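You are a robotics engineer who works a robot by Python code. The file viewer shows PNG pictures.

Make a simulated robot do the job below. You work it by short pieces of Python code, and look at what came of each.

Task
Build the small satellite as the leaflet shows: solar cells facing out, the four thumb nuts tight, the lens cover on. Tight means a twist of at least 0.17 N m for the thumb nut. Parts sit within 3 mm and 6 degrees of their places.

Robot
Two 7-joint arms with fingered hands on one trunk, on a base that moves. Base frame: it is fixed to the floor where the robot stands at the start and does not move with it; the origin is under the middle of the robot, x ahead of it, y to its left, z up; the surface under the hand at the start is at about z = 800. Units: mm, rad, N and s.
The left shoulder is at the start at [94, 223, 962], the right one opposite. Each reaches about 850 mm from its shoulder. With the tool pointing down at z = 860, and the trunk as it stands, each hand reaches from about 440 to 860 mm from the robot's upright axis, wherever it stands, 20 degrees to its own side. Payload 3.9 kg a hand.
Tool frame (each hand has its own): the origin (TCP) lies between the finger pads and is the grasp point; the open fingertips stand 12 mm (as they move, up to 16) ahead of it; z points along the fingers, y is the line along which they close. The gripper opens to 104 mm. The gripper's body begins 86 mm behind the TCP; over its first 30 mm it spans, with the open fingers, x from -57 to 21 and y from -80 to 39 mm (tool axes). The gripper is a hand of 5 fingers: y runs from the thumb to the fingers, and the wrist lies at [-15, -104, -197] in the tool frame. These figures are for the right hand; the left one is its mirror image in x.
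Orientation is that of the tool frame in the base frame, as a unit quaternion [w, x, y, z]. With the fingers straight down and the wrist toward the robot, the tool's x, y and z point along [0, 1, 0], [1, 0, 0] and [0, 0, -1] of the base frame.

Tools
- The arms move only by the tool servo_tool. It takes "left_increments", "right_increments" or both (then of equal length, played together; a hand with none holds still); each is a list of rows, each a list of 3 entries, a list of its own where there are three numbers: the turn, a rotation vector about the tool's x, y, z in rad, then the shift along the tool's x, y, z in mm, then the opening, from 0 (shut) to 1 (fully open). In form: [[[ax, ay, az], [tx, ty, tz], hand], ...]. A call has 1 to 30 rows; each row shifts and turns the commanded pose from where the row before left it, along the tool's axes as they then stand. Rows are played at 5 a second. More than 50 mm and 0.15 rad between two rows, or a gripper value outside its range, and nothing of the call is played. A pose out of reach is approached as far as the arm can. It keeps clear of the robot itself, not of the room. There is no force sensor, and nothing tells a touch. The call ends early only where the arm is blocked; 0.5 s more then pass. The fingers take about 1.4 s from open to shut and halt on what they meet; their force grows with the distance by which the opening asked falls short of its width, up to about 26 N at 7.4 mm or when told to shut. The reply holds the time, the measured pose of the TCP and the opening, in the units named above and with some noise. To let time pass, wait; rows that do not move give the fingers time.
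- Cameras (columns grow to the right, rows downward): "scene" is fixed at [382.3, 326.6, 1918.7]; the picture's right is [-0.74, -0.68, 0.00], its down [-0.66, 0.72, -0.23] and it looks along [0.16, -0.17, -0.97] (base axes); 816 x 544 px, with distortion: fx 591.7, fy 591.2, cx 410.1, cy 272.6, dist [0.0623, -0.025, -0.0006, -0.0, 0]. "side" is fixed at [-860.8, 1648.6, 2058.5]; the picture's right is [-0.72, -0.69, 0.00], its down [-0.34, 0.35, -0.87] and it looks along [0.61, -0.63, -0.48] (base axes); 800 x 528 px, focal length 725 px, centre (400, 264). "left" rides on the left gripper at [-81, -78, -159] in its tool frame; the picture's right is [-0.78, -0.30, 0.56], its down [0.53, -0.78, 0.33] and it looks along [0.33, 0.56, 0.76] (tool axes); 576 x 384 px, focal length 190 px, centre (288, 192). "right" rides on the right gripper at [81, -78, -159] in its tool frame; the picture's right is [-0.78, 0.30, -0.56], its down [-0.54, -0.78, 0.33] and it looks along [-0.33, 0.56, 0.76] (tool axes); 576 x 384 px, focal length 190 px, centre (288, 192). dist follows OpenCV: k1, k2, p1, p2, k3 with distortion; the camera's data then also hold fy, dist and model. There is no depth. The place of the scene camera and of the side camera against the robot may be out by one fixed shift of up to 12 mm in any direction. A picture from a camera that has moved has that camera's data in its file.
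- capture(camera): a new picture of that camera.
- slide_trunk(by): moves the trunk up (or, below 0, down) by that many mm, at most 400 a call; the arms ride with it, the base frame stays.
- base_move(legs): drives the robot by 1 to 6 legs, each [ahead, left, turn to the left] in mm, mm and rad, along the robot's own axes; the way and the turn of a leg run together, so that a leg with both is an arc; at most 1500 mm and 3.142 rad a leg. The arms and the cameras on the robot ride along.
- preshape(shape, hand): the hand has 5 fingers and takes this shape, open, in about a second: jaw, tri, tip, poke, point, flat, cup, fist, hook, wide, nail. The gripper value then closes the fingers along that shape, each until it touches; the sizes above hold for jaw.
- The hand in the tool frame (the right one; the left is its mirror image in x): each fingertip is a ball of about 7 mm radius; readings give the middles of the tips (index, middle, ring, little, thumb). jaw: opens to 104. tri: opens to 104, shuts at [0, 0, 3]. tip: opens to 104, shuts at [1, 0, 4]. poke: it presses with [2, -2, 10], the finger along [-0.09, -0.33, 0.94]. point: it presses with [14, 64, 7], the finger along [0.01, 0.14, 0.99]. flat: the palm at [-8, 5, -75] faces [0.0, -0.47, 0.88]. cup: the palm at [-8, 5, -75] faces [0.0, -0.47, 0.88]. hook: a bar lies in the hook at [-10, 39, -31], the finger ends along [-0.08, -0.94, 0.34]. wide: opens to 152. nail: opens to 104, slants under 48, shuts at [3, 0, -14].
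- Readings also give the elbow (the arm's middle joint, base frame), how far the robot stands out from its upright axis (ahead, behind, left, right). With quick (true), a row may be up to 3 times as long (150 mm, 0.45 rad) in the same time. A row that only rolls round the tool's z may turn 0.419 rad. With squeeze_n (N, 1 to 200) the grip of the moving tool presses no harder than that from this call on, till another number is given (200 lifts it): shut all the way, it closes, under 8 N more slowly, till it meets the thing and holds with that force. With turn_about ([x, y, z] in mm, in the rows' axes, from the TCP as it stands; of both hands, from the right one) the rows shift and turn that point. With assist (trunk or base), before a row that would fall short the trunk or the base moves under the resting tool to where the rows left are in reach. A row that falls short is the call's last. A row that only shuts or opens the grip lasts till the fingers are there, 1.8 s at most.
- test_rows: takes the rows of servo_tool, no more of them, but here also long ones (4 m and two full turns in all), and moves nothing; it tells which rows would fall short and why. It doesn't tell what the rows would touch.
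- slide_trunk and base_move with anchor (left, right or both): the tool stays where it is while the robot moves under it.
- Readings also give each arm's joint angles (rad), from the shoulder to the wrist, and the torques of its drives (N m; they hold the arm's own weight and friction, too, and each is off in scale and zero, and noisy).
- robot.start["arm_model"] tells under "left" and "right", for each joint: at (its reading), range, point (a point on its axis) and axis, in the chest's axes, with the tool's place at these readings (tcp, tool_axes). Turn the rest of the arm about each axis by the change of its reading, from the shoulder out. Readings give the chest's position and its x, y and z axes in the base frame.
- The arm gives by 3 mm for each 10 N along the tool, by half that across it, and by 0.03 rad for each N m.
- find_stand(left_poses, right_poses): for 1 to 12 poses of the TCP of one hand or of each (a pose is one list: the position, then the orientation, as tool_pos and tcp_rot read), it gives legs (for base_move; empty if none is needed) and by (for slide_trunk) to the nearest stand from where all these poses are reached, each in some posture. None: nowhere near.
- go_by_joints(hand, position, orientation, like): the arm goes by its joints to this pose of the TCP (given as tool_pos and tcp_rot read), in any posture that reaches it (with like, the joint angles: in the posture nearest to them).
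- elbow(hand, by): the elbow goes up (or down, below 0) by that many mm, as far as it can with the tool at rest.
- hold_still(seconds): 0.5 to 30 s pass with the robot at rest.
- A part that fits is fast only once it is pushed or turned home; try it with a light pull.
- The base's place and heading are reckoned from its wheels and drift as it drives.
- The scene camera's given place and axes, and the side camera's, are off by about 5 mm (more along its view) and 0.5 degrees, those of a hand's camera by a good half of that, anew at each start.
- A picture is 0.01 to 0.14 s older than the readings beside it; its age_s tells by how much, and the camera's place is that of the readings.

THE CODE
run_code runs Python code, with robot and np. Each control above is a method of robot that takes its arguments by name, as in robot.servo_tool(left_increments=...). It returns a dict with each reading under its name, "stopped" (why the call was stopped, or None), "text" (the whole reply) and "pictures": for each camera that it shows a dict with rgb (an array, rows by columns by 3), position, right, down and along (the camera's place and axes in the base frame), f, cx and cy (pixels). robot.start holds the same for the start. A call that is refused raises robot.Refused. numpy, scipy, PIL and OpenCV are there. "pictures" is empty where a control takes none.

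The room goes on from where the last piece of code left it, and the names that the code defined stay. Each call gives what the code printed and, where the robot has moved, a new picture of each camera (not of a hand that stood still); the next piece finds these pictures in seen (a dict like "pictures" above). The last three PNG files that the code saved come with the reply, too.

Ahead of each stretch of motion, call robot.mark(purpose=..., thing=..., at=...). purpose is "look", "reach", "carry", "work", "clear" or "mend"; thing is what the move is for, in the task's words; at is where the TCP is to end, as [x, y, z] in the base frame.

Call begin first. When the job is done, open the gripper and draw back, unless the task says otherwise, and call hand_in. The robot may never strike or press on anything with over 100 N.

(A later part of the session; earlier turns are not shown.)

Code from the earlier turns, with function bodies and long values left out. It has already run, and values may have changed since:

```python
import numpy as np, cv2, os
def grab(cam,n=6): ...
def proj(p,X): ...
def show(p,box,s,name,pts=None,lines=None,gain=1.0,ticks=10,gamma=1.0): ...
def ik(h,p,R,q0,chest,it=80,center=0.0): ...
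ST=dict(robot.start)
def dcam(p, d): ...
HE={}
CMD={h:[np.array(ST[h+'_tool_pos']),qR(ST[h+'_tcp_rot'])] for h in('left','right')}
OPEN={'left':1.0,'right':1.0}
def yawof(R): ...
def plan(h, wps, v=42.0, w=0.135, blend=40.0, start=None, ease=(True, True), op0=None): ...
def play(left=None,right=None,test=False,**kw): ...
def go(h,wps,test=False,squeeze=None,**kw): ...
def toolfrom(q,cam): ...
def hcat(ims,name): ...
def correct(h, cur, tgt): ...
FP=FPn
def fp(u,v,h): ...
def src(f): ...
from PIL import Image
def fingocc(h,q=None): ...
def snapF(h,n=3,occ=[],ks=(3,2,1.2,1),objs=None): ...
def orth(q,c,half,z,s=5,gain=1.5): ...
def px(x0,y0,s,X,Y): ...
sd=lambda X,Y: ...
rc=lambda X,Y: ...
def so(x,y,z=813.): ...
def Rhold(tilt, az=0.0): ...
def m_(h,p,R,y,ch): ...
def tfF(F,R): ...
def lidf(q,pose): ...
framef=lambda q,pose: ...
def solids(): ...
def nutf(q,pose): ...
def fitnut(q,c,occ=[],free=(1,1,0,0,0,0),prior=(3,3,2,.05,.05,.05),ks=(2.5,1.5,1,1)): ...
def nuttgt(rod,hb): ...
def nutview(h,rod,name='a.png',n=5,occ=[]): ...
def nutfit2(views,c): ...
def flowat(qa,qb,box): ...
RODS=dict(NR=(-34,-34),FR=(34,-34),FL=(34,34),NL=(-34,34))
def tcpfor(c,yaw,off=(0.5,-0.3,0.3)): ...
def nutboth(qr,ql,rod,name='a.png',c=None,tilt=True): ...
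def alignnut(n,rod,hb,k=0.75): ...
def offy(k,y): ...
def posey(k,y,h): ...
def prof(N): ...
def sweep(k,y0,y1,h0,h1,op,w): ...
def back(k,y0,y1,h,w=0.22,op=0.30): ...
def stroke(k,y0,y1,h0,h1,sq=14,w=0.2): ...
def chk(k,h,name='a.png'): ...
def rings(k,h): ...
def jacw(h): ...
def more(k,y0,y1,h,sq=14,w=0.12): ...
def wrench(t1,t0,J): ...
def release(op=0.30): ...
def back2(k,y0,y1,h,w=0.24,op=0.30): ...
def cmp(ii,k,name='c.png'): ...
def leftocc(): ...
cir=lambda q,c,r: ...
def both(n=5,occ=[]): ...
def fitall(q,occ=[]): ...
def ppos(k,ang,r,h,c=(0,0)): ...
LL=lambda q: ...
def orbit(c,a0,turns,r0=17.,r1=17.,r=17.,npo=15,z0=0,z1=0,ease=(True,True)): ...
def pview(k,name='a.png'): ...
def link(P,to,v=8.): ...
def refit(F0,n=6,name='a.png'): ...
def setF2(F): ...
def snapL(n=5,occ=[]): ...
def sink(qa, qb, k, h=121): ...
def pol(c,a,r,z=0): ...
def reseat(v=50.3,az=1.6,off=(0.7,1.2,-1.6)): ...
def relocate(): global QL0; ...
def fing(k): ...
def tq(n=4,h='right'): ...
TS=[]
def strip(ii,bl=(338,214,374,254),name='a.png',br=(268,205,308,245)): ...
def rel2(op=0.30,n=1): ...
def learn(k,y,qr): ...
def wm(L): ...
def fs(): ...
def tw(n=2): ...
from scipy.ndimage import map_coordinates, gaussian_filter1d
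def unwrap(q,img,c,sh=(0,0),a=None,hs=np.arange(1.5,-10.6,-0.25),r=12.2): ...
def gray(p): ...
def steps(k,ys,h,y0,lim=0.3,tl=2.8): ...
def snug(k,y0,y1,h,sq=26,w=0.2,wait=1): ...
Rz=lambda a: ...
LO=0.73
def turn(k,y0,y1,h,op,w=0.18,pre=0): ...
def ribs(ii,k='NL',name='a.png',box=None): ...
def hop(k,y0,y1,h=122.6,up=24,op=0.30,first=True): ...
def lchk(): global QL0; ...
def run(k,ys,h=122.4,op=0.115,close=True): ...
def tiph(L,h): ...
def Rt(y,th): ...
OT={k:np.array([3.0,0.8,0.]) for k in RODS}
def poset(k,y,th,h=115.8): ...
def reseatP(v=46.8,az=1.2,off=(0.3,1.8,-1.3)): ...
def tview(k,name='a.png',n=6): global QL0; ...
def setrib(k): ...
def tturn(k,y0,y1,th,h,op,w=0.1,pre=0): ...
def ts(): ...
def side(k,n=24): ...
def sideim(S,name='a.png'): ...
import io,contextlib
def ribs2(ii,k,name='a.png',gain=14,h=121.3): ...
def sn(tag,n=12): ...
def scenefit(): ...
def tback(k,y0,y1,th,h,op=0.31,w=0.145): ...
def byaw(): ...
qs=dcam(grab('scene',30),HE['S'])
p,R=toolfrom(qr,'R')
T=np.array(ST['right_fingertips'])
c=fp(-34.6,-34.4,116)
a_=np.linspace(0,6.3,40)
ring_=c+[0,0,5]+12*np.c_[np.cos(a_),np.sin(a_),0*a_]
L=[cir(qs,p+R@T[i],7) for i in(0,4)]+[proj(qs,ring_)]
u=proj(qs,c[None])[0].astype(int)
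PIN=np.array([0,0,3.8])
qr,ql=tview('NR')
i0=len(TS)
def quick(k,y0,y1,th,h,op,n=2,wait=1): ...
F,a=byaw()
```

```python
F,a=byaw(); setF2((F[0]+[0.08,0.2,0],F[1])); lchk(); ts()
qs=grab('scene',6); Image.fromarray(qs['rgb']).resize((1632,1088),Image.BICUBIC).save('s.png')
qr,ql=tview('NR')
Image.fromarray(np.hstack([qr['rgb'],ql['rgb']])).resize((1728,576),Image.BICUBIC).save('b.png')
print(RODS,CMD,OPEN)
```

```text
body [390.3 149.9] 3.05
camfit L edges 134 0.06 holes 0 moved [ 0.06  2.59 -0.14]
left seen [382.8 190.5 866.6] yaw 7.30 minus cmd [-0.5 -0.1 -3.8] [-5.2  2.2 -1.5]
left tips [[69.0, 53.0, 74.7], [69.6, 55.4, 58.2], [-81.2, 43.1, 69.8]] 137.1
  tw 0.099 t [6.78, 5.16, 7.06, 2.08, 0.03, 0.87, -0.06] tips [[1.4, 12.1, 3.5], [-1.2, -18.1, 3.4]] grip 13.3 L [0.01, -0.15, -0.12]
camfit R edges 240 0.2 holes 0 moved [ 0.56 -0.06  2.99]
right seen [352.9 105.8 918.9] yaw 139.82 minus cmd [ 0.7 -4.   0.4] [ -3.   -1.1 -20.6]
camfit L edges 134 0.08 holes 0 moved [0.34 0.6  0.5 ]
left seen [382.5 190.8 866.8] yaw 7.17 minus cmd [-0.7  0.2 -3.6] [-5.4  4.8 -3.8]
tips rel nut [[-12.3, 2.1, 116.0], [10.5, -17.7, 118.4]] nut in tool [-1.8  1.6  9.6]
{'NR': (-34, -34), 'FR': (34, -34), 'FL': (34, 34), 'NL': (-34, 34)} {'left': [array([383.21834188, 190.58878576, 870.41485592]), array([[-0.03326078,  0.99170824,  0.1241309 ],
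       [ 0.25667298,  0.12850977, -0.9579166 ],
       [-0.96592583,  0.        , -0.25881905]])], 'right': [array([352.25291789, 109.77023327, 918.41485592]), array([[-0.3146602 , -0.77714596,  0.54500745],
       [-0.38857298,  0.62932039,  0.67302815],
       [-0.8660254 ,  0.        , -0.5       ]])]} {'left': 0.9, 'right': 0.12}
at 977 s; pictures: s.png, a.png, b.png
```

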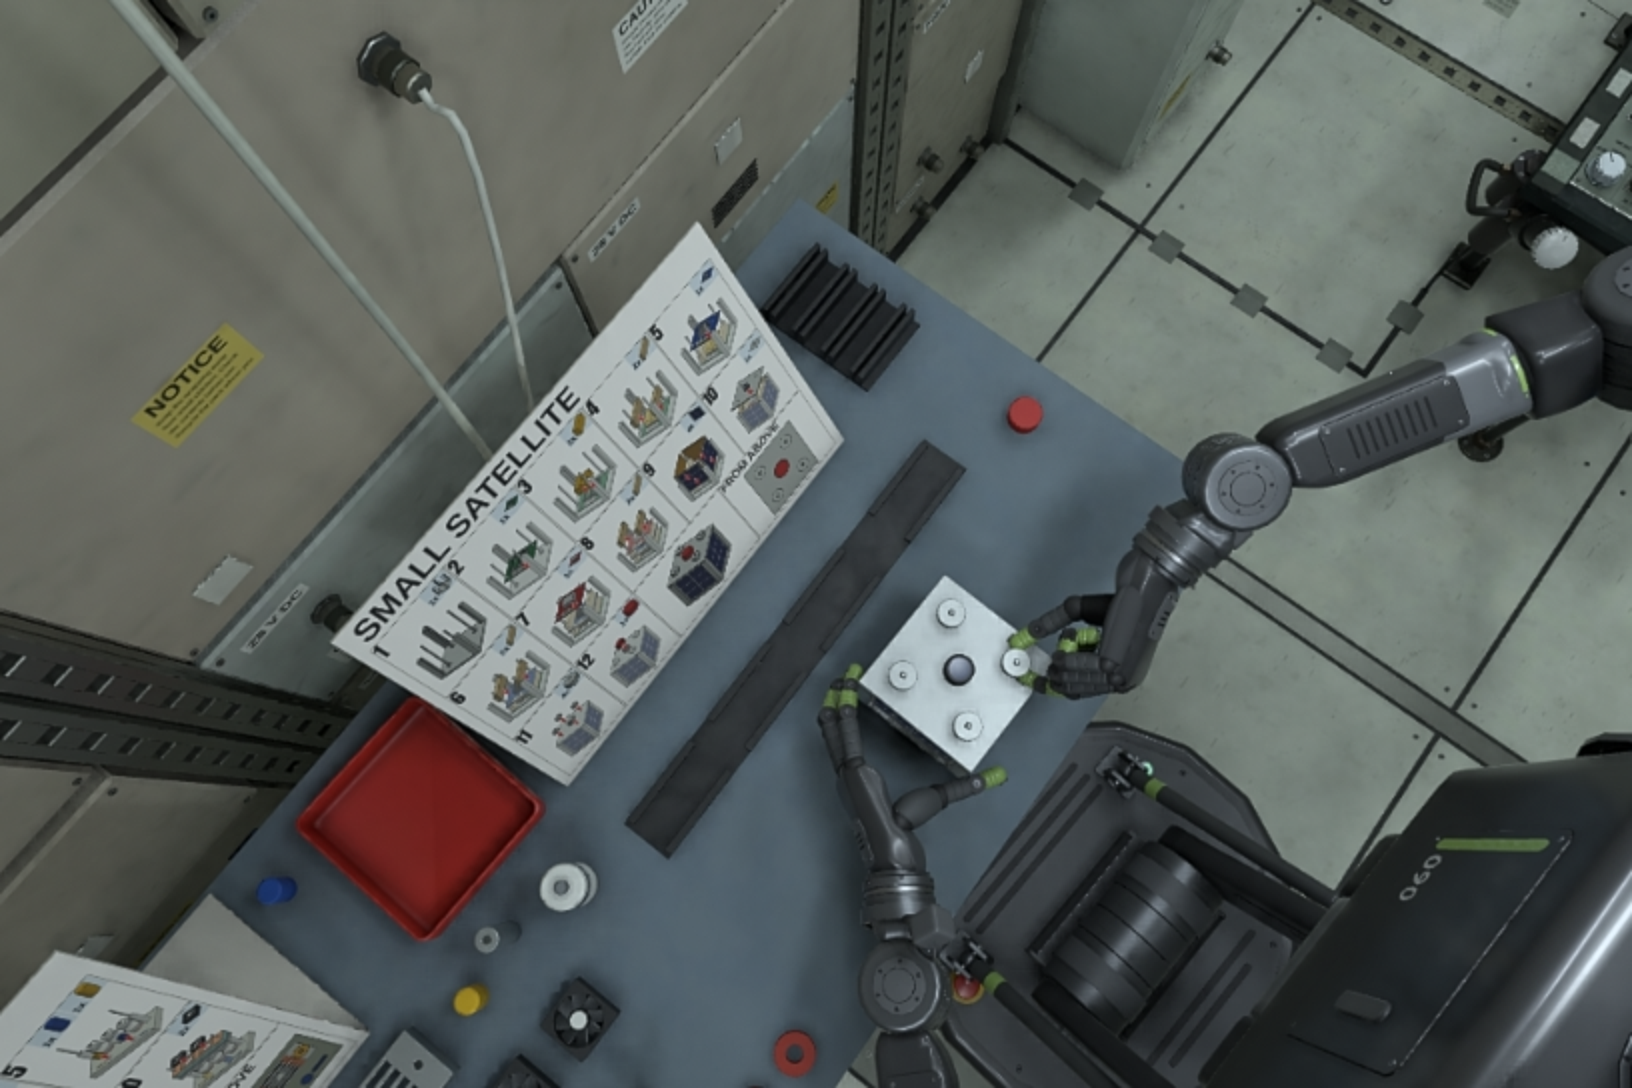

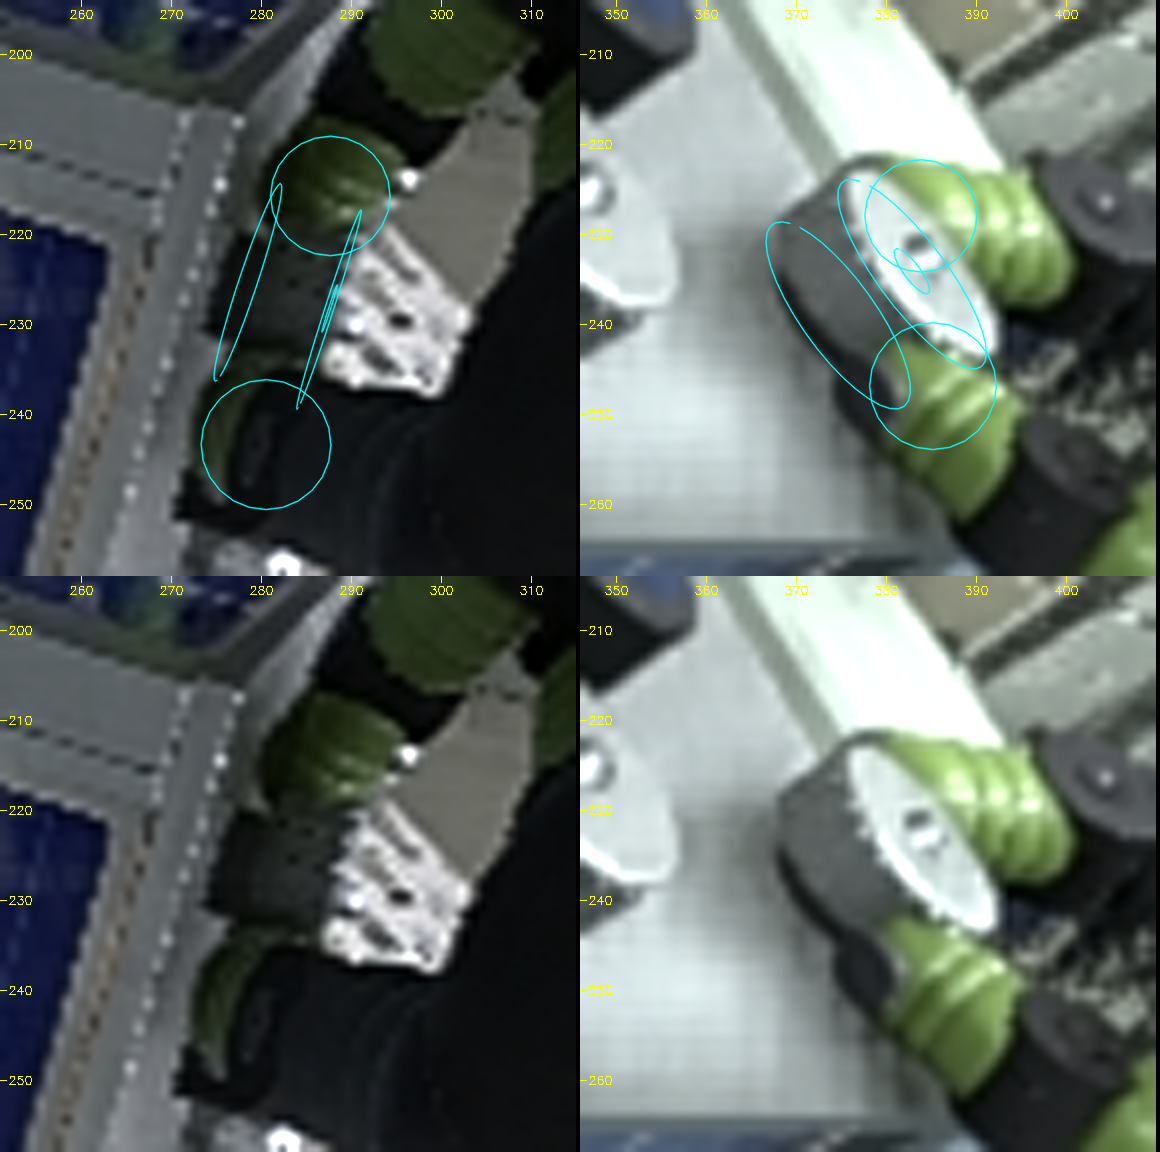

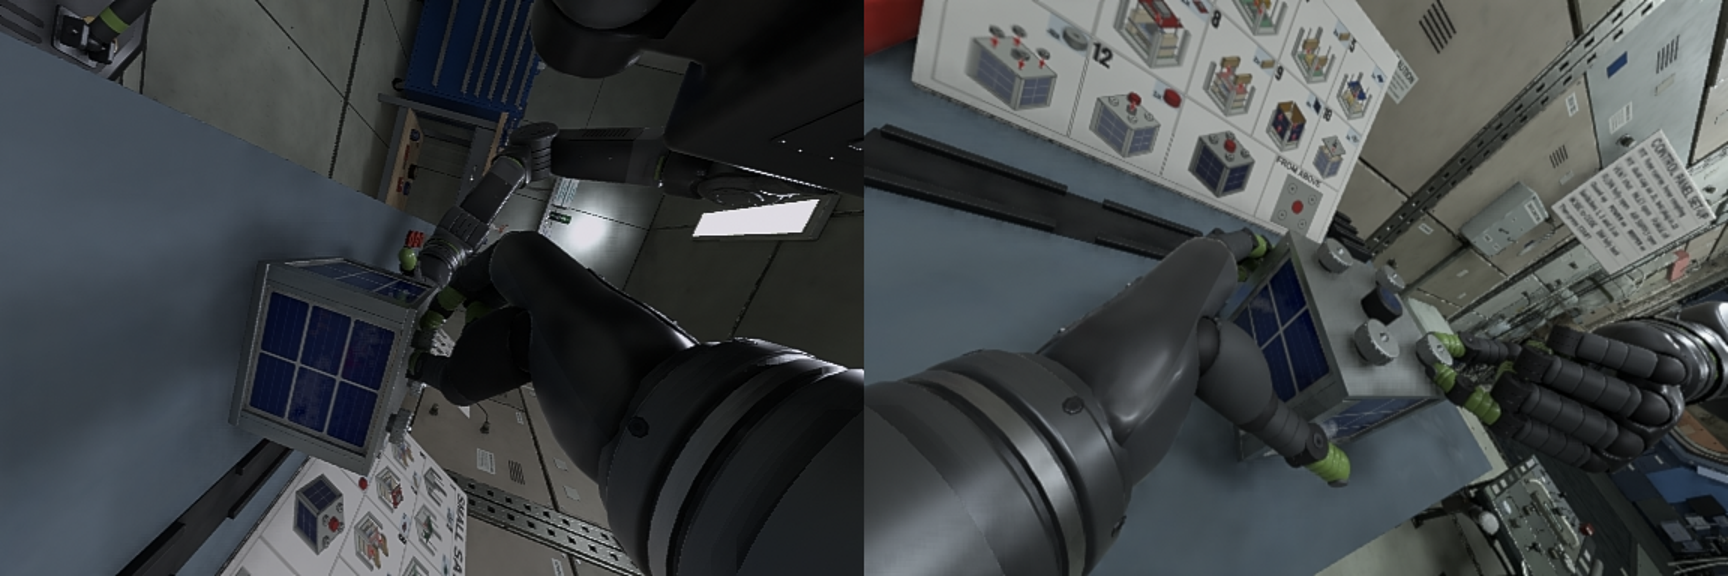

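```python
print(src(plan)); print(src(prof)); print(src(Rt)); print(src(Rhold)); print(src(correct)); print(OT,PIN,LO)
def thop(k0,y0,th0,k,y,th,hend=130,hup=150,op=0.31):
    p0,R0=CMD['right']; pe,Re=poset(k,y,th,hend)
    up=p0.copy(); up[2]=poset(k0,y0,th0,hup)[0][2]-6
    p2=poset(k,y,th,hup)[0]
    return [(p0,R0,op)]+plan('right',[(up,R0,op,14),(p2,Re,op,22),(pe,Re,op,10)],op0=op,blend=14,w=0.14)
PR=thop('NR',141,-60,'FR',190,-50)
for p,R,o in PR: print(((p+R@PIN-FP[0])@FP[1]).round(1),round(yawof(R),1),o)
PL=reseatP(); print(len(PL))
play(right=PR,test=True)
```

```text
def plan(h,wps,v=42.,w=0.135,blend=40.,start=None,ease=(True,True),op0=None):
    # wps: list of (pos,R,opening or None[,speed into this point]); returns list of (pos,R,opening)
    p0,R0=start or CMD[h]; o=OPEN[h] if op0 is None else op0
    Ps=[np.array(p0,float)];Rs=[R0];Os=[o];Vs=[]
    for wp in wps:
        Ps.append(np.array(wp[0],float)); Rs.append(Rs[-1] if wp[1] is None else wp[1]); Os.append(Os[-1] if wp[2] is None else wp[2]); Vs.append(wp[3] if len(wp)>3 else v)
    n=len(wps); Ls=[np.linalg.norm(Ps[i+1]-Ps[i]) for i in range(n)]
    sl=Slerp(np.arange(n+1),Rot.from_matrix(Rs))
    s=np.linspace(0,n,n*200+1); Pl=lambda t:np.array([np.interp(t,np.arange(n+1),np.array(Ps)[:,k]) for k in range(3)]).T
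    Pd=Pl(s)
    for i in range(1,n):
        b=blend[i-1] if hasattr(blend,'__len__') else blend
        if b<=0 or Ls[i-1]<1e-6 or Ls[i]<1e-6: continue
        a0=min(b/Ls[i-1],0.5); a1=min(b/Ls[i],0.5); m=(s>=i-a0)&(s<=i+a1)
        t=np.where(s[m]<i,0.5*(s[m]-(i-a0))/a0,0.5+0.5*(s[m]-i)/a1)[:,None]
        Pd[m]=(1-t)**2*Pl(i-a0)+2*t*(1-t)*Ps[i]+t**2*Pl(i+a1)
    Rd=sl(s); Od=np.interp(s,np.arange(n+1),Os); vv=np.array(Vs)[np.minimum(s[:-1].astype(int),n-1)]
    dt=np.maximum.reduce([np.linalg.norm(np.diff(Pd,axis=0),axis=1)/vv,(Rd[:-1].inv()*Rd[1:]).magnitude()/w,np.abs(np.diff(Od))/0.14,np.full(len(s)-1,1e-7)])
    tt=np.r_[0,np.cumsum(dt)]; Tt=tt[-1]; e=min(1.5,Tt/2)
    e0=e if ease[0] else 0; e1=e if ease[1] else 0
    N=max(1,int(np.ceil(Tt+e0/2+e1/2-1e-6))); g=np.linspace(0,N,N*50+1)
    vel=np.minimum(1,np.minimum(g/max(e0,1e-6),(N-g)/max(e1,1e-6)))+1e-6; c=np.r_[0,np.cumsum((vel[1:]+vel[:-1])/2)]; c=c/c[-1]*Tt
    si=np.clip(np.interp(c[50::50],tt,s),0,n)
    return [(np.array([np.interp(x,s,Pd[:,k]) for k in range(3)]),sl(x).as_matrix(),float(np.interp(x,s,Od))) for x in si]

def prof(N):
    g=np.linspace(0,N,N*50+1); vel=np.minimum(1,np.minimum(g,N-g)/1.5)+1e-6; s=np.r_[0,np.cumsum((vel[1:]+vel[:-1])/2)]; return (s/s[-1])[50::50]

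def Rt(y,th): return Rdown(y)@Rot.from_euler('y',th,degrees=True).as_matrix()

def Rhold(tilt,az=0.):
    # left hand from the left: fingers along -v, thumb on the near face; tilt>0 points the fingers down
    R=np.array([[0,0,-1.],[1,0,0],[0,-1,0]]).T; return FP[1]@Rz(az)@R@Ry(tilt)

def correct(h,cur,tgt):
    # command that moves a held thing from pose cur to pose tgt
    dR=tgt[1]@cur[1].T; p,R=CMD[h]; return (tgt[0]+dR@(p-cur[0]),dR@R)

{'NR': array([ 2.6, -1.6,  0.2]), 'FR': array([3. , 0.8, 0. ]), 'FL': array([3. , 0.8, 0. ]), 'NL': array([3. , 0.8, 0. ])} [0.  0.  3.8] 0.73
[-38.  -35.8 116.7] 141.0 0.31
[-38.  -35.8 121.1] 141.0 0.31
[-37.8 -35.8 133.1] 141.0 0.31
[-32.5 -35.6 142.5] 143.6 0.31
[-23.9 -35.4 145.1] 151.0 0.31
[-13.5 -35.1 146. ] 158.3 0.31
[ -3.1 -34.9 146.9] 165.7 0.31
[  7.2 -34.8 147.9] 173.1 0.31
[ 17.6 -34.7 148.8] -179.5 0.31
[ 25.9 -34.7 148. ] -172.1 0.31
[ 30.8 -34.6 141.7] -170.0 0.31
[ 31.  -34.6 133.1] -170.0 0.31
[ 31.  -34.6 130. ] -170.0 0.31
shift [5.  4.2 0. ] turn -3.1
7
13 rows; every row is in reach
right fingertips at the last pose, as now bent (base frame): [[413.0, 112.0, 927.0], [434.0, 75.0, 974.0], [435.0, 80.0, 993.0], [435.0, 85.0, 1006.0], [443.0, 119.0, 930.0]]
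at 977 s; pictures: scene, side
```

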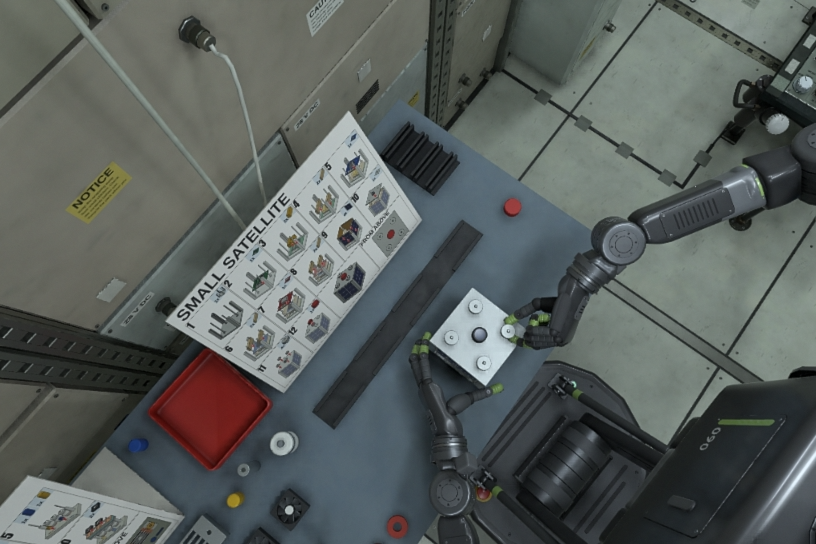

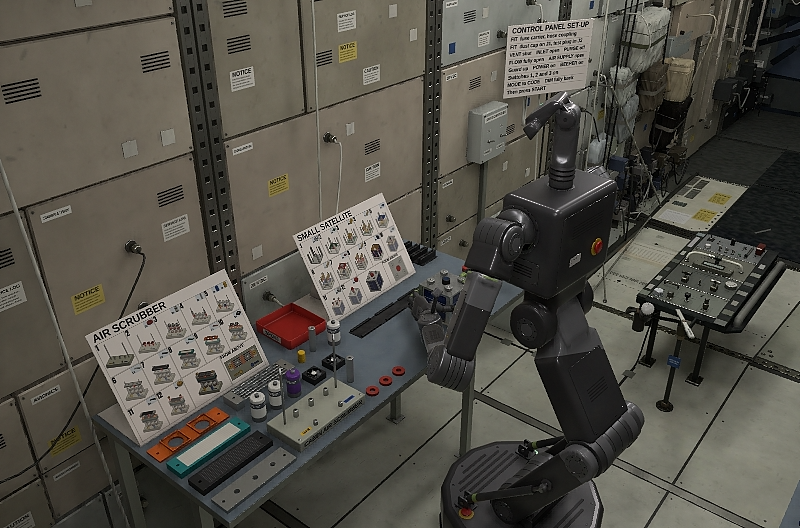

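```python
robot.mark(purpose='reach',thing='thumb nut',at=poset('FR',190,-50,117)[0].round().tolist())
Rn=Rhold(15,1.2); pn=fp(0.4,46.8,69.3)-np.array((0.3,1.8,-1.3)); p0,R0=CMD['left']
PL=[(p0,R0,0.9)]*3+plan('left',[(pn,Rn,0.89,2.5)],op0=0.9,w=0.03)
PL=PL+[(pn,Rn,o) for o in np.linspace(0.89,LO,4)[1:]]
print(len(PL),len(PR))
play(left=PL,right=PR,squeeze_n=26)
relocate(); ts(); qr,ql=tview('FR')
```

```text
10 13
t 981.0 left pos [388.3 195.6 867.5] yaw 4.6 err [ 0.3  0.6 -2.9] rot [ 0. -6.  7.] grip 122.1 q [-0.09  0.66 -0.66  1.83  2.19 -0.13 -0.36]
t 981.0 right pos [425.4 113.1 932.3] yaw -170.5 err [ 1.8 -1.2  0. ] rot [-3.  1. -9.] grip 32.6 q [ 1.13  0.46 -1.43  1.23  2.23 -1.62 -2.92]
p [392.3  152.49 799.81] yaw 2.64 pitch 0.00 roll 0.00 n,med [(279, 0.08)] sd [0.06 0.06 0.  ] [0.   0.   0.07] 
camfit L edges 114 0.1 holes 0 moved [ 1.26 -2.82 -1.9 ]
left seen [389.7 194.7 865.4] yaw 4.70 minus cmd [ 1.7 -0.4 -5. ] [ 1.6 -3.8  7.9]
[[67.0, 47.2, 72.3], [65.1, 47.8, 55.7], [65.4, 55.9, 39.8], [60.2, 75.9, 29.6], [-64.8, 42.2, 64.9]] [4.73, 2.07, 3.78, 7.23, 0.27, -0.49, 0.03]
  tw 0.237 t [12.95, 1.16, 8.17, 2.76, 1.07, -0.21, 0.07] tips [[0.5, 23.8, 3.9], [0.3, -24.3, 2.7]] grip 32.6 L [0.27, -0.49, 0.03]
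camfit R edges 260 0.16 holes 0 moved [1.36 0.76 1.68]
right seen [427.1 114.2 932.2] yaw -170.45 minus cmd [ 3.4 -0.  -0.1] [-7.9  0.8 -7.8]
camfit L edges 114 0.08 holes 0 moved [ 0.03 -0.54 -0.39]
left seen [389.8 194.2 865.1] yaw 4.74 minus cmd [ 1.8 -0.9 -5.4] [ 1.4 -3.8  8.5]
tips rel nut [[-24.5, -5.8, 129.5], [23.4, -0.8, 130.3]] nut in tool [ 9.  -1.2 14.9]
at 981 s; pictures: scene, right, left, side, a.png
```

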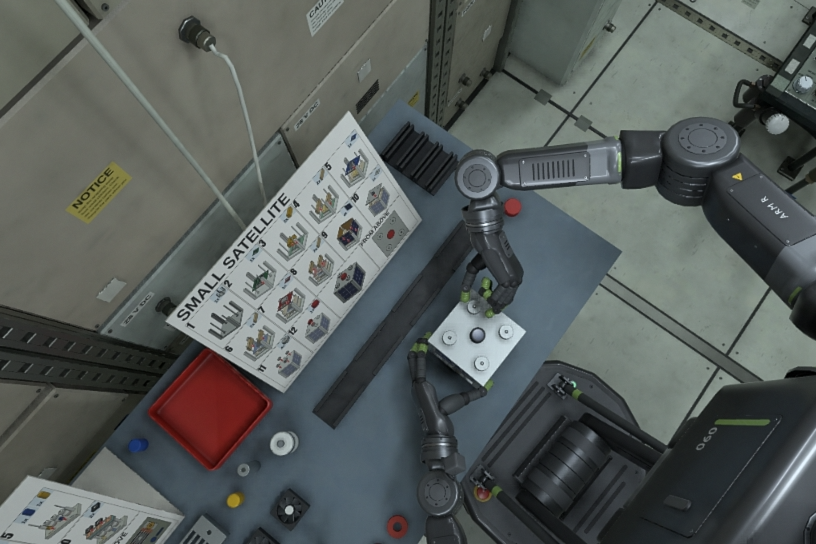

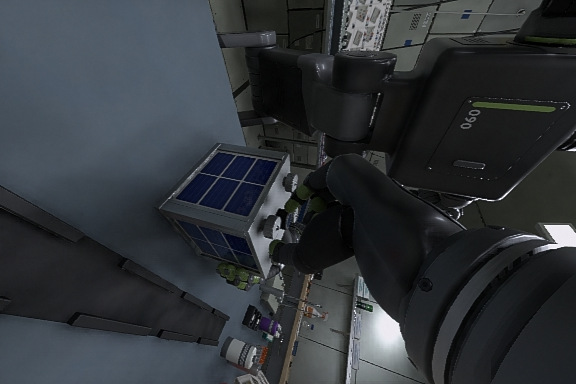

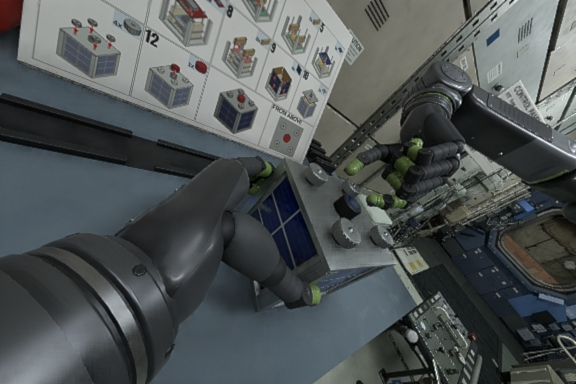

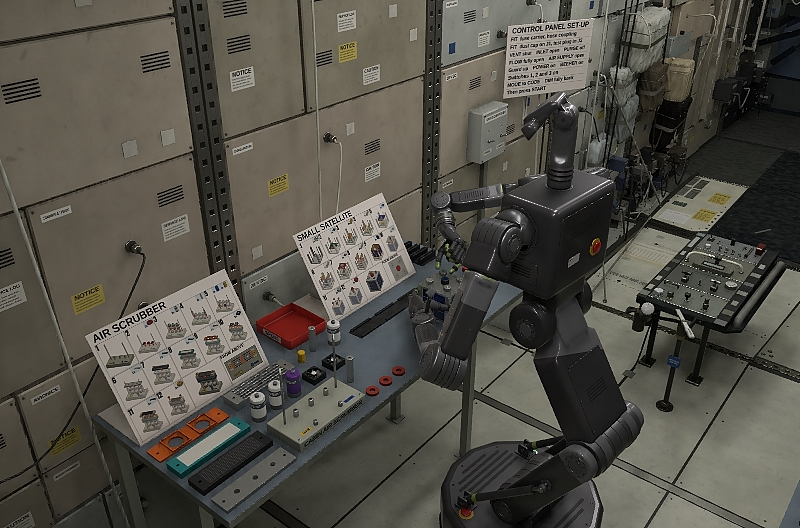

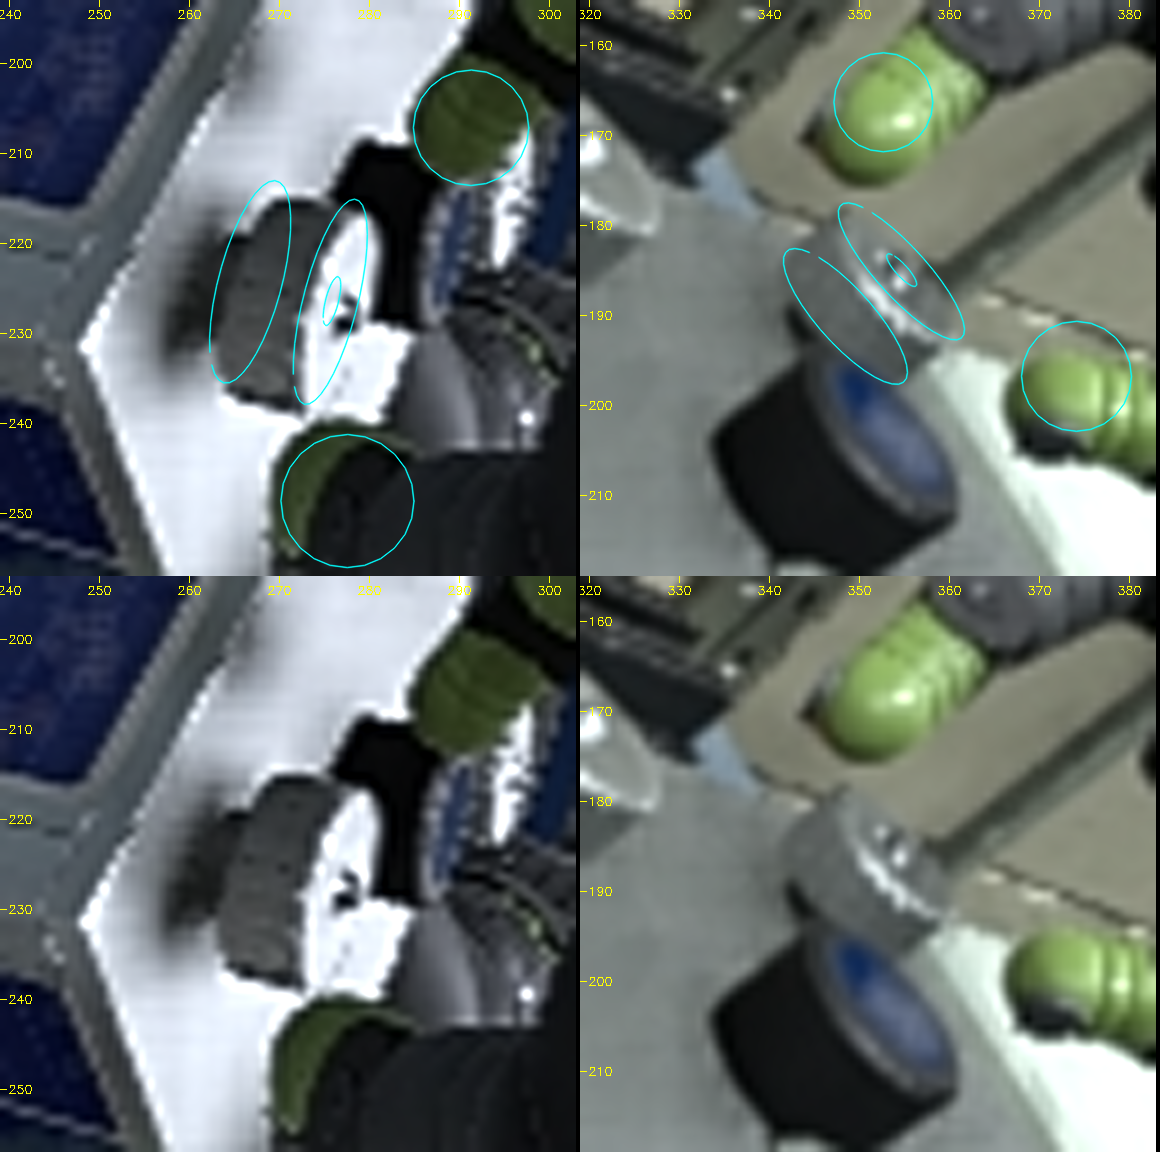

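```python
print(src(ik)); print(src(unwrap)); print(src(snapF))
print(robot.start['arm_model']['right'] if 0 else [j['range'] for j in robot.start['arm_model']['right']['joints']] if 'joints' in robot.start['arm_model']['right'] else robot.start['arm_model']['right'].keys())
OT['FR']=np.array([3.4,0,-0.1])
for th in(-50,-55,-60):
    P=plan('right',[(*poset('FR',188,th,117),0.31,8)])+[(*poset('FR',y,th,117),0.31) for y in np.linspace(188,146,7)[1:]]
    print(th); play(right=P,test=True)
```

```text
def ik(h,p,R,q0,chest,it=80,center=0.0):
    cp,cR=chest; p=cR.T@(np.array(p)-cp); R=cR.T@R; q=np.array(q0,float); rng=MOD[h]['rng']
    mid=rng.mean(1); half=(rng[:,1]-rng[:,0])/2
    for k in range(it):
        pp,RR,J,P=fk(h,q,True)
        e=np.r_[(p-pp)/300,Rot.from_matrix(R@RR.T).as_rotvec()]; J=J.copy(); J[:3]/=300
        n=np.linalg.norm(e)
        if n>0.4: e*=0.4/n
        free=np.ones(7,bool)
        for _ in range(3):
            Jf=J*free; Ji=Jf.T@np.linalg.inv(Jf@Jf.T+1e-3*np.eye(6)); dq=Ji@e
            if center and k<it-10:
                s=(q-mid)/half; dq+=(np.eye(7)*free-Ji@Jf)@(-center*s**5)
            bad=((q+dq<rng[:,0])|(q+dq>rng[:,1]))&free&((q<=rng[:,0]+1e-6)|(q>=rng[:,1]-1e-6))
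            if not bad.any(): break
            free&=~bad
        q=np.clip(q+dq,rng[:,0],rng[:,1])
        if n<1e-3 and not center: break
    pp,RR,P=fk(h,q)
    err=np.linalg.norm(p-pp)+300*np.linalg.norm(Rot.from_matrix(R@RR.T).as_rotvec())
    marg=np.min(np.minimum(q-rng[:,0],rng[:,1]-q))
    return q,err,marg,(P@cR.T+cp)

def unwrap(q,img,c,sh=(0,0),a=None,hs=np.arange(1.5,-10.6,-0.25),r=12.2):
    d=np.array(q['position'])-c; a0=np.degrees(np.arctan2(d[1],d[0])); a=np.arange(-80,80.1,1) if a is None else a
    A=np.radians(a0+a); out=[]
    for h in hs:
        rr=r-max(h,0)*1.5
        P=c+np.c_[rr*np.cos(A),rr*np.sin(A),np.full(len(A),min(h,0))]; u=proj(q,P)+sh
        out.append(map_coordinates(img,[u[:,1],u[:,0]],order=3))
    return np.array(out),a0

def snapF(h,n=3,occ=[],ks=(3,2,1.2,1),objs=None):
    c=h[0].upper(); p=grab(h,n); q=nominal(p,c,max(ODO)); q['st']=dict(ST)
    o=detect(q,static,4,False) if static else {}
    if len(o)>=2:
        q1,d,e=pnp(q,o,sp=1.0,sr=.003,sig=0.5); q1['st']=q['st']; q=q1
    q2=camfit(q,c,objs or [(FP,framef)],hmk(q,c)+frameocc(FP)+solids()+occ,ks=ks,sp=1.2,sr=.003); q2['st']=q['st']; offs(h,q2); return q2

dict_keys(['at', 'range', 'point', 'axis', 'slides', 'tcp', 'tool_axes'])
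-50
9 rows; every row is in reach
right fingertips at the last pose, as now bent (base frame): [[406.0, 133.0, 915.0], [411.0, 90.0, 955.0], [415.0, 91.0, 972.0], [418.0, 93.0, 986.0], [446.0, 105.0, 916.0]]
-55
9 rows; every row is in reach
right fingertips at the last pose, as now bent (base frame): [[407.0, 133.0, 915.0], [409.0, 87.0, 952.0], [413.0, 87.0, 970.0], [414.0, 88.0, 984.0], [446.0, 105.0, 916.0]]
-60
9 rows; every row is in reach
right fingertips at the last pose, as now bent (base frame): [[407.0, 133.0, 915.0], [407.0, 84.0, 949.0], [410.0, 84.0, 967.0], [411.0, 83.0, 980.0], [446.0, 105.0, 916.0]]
at 981 s; pictures: scene, side
```

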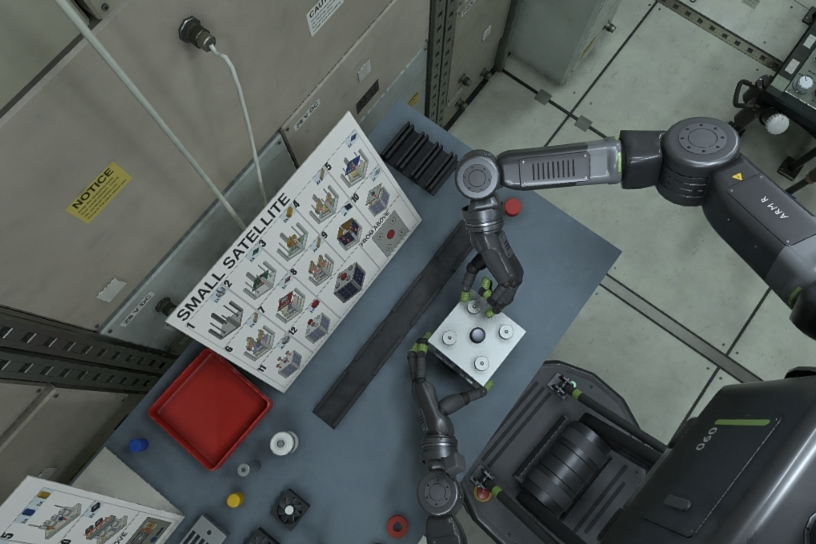

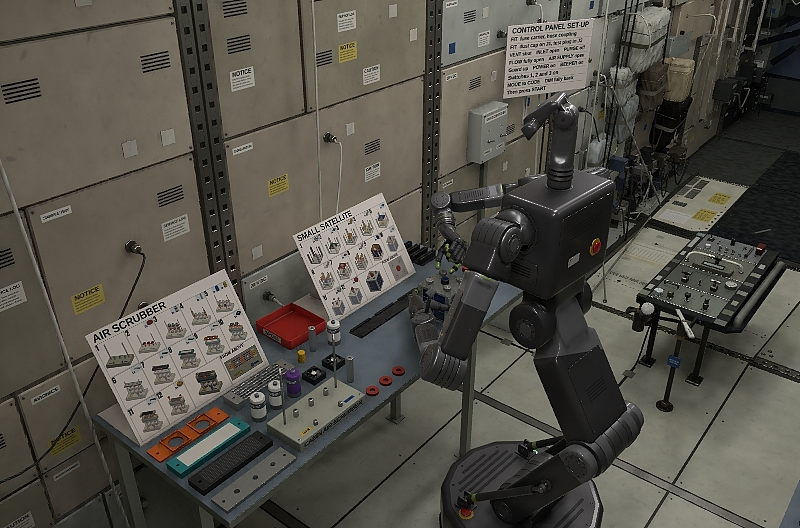

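```python
PIN=np.array([0,0,2.6]); OT['FR']=np.array([3.4,0,-0.1])+np.array([-0.8,0,0])
go('right',[(*poset('FR',190,-58,117.2),0.31,6)],w=0.1)
ts(); qr,QLN=tview('FR'); sn('FR open')
```

```text
t 982.3 right pos [428.5 117.5 918.2] yaw -170.3 err [ 2.8 -0.6 -0.3] rot [-4.  1. -5.] grip 32.6 q [ 0.94  0.4  -1.14  1.12  2.08 -1.76 -3.01]
  tw 0.261 t [13.02, 1.21, 7.13, 4.07, 1.03, -0.19, 0.08] tips [[-0.8, 24.0, 4.1], [0.3, -24.3, 2.7]] grip 32.6 L [0.28, -0.34, 0.12]
camfit R edges 241 0.19 holes 0 moved [ 1.28 -1.72  1.83]
right seen [429.6 117.2 918.9] yaw -170.66 minus cmd [ 3.9 -0.9  0.4] [ -5.6  -2.8 -11.5]
camfit L edges 116 0.07 holes 0 moved [-0.11 -0.26 -0.37]
left seen [389.4 194.4 864.9] yaw 4.66 minus cmd [ 1.4 -0.6 -5.5] [ 2.  -3.2  7.2]
tips rel nut [[-22.1, -1.7, 117.5], [26.1, 2.2, 117.4]] nut in tool [1.1 1.8 4.3]
at 982 s; pictures: scene, right, side, a.png
```

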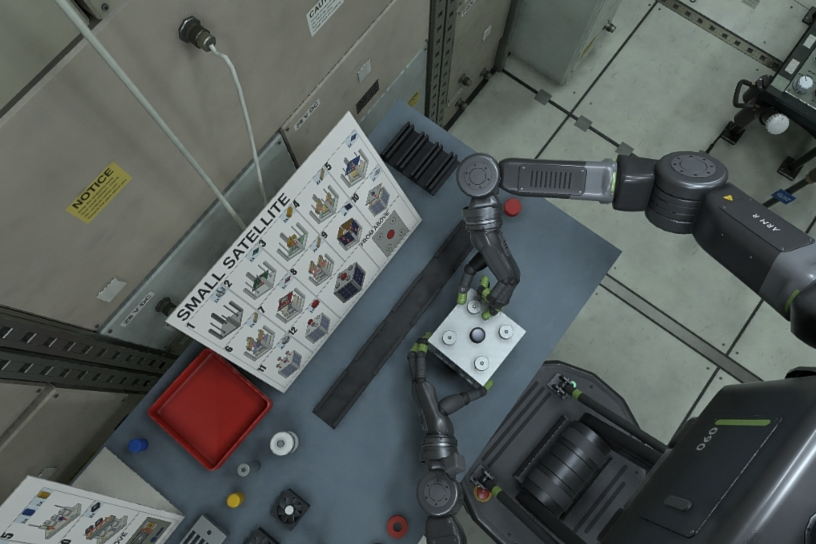

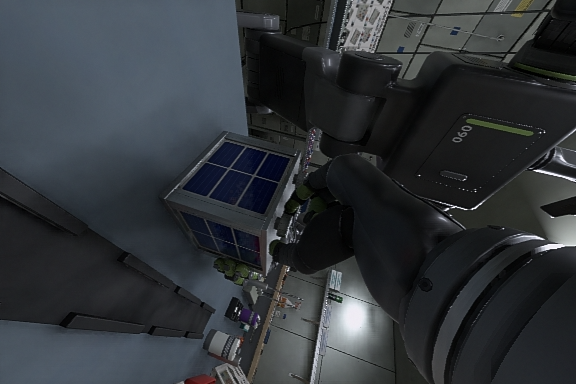

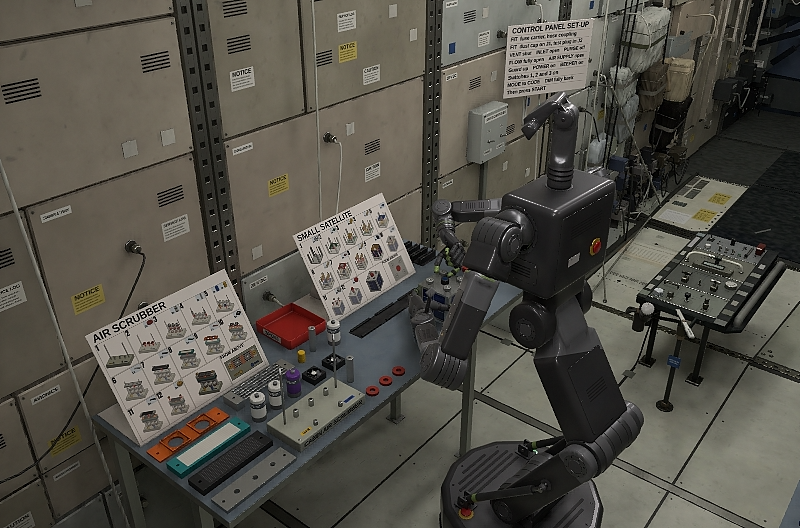

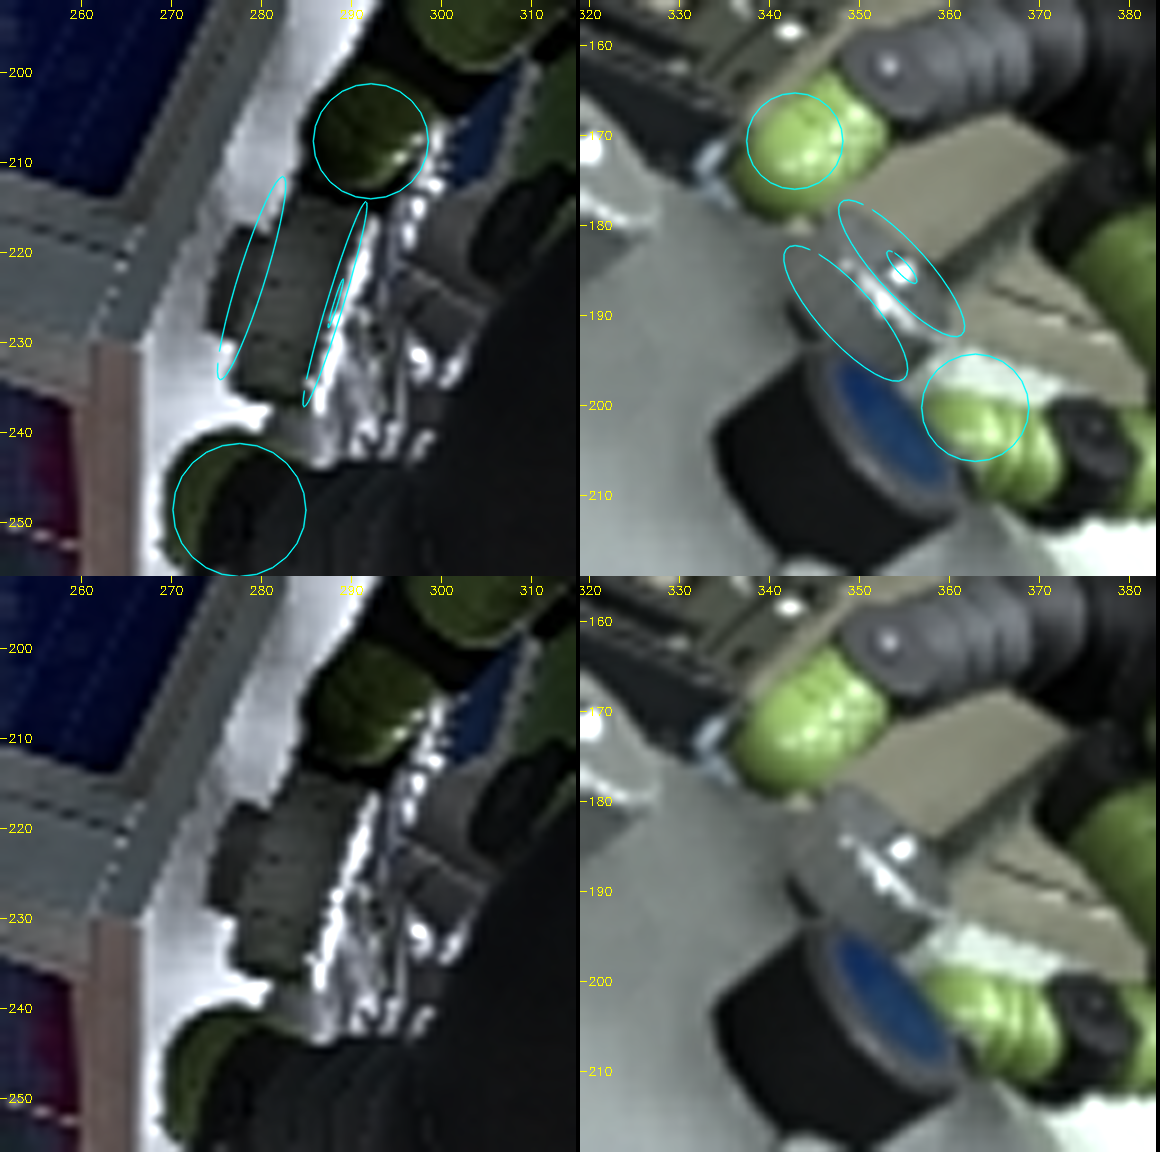

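```python
RB=[]
def rsnap(k,tag,n=14):
    with contextlib.redirect_stdout(io.StringIO()):
        qr=snapF('right',n,leftocc(),ks=(4,3,2,1.2,1)); ql=snapL(n,fingocc('right',qr))
    RB.append((k,tag,qr,ql,FP,dict(ST)))
    p,R=toolfrom(qr,'R'); T=np.array(ST['right_fingertips']); c=fp(RODS[k][0]-0.6,RODS[k][1]-0.4,116.3)
    print(len(RB)-1,tag,'nut in tool',((c-p)@R).round(1),'tips h',[(p+R@T[i]-FP[0])[2].round(1) for i in(0,4)],'yaw %.1f'%yawof(R))
def ribv(ii,name='a.png',gain=(22,14)):
    rows=[]
    for i in ii:
        k,tag,qr,ql,F,st=RB[i]; c=F[0]+F[1]@np.array([RODS[k][0]-0.7,RODS[k][1]-0.4,121.4]); ims=[]
        for q,g,i0 in((qr,gain[0],2),(ql,gain[1],3)):
            d0=np.array(RB[ii[0]][i0]['position'])-c; a00=np.degrees(np.arctan2(d0[1],d0[0])); d=np.array(q['position'])-c; a0=np.degrees(np.arctan2(d[1],d[0]))
            a=np.arange(-95,65.1,1) if i0==2 else np.arange(-80,80.1,1)
            U,_=unwrap(q,gray(q),c,a=a+a00-a0,hs=np.arange(1.5,-10.1,-0.25),r=12.); Hh=U-gaussian_filter1d(U,7,axis=1)
            im=np.clip(128+Hh*g,0,255).astype(np.uint8); im=cv2.resize(im,None,fx=5,fy=3,interpolation=cv2.INTER_CUBIC); cv2.putText(im,'%s %.0f'%(tag,a0),(5,130),0,0.6,255,2); ims.append(im)
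        rows.append(np.hstack(ims))
    Image.fromarray(np.vstack(rows)).save(name)
rsnap('FR','open190')
robot.mark(purpose='work',thing='thumb nut',at=poset('FR',158,-58,117)[0].round().tolist())
p,R=poset('FR',190,-58,117.0)
play(right=[(p,R,0.11),(p,R,0.11)],squeeze_n=26); ts(); rsnap('FR','closed190')
ribv([0,1])
```

```text
0 open190 nut in tool [0.7 1.8 4. ] tips h [np.float64(117.5), np.float64(117.4)] yaw -170.7
t 983.9 right pos [427.3 119.4 917.7] yaw -170.3 err [ 1.6  1.3 -0.6] rot [-2. -0. -5.] grip 14.7 q [ 0.94  0.4  -1.14  1.12  2.09 -1.75 -3.  ]
  tw 0.145 t [13.3, 4.51, 6.94, 2.43, 0.2, -0.4, 0.13] tips [[3.5, 12.0, 3.6], [-0.2, -13.4, 2.3]] grip 14.7 L [0.16, -0.64, 0.04]
1 closed190 nut in tool [1.5 2.1 3.2] tips h [np.float64(114.3), np.float64(118.2)] yaw -170.7
at 984 s; pictures: scene, right, side, a.png
```

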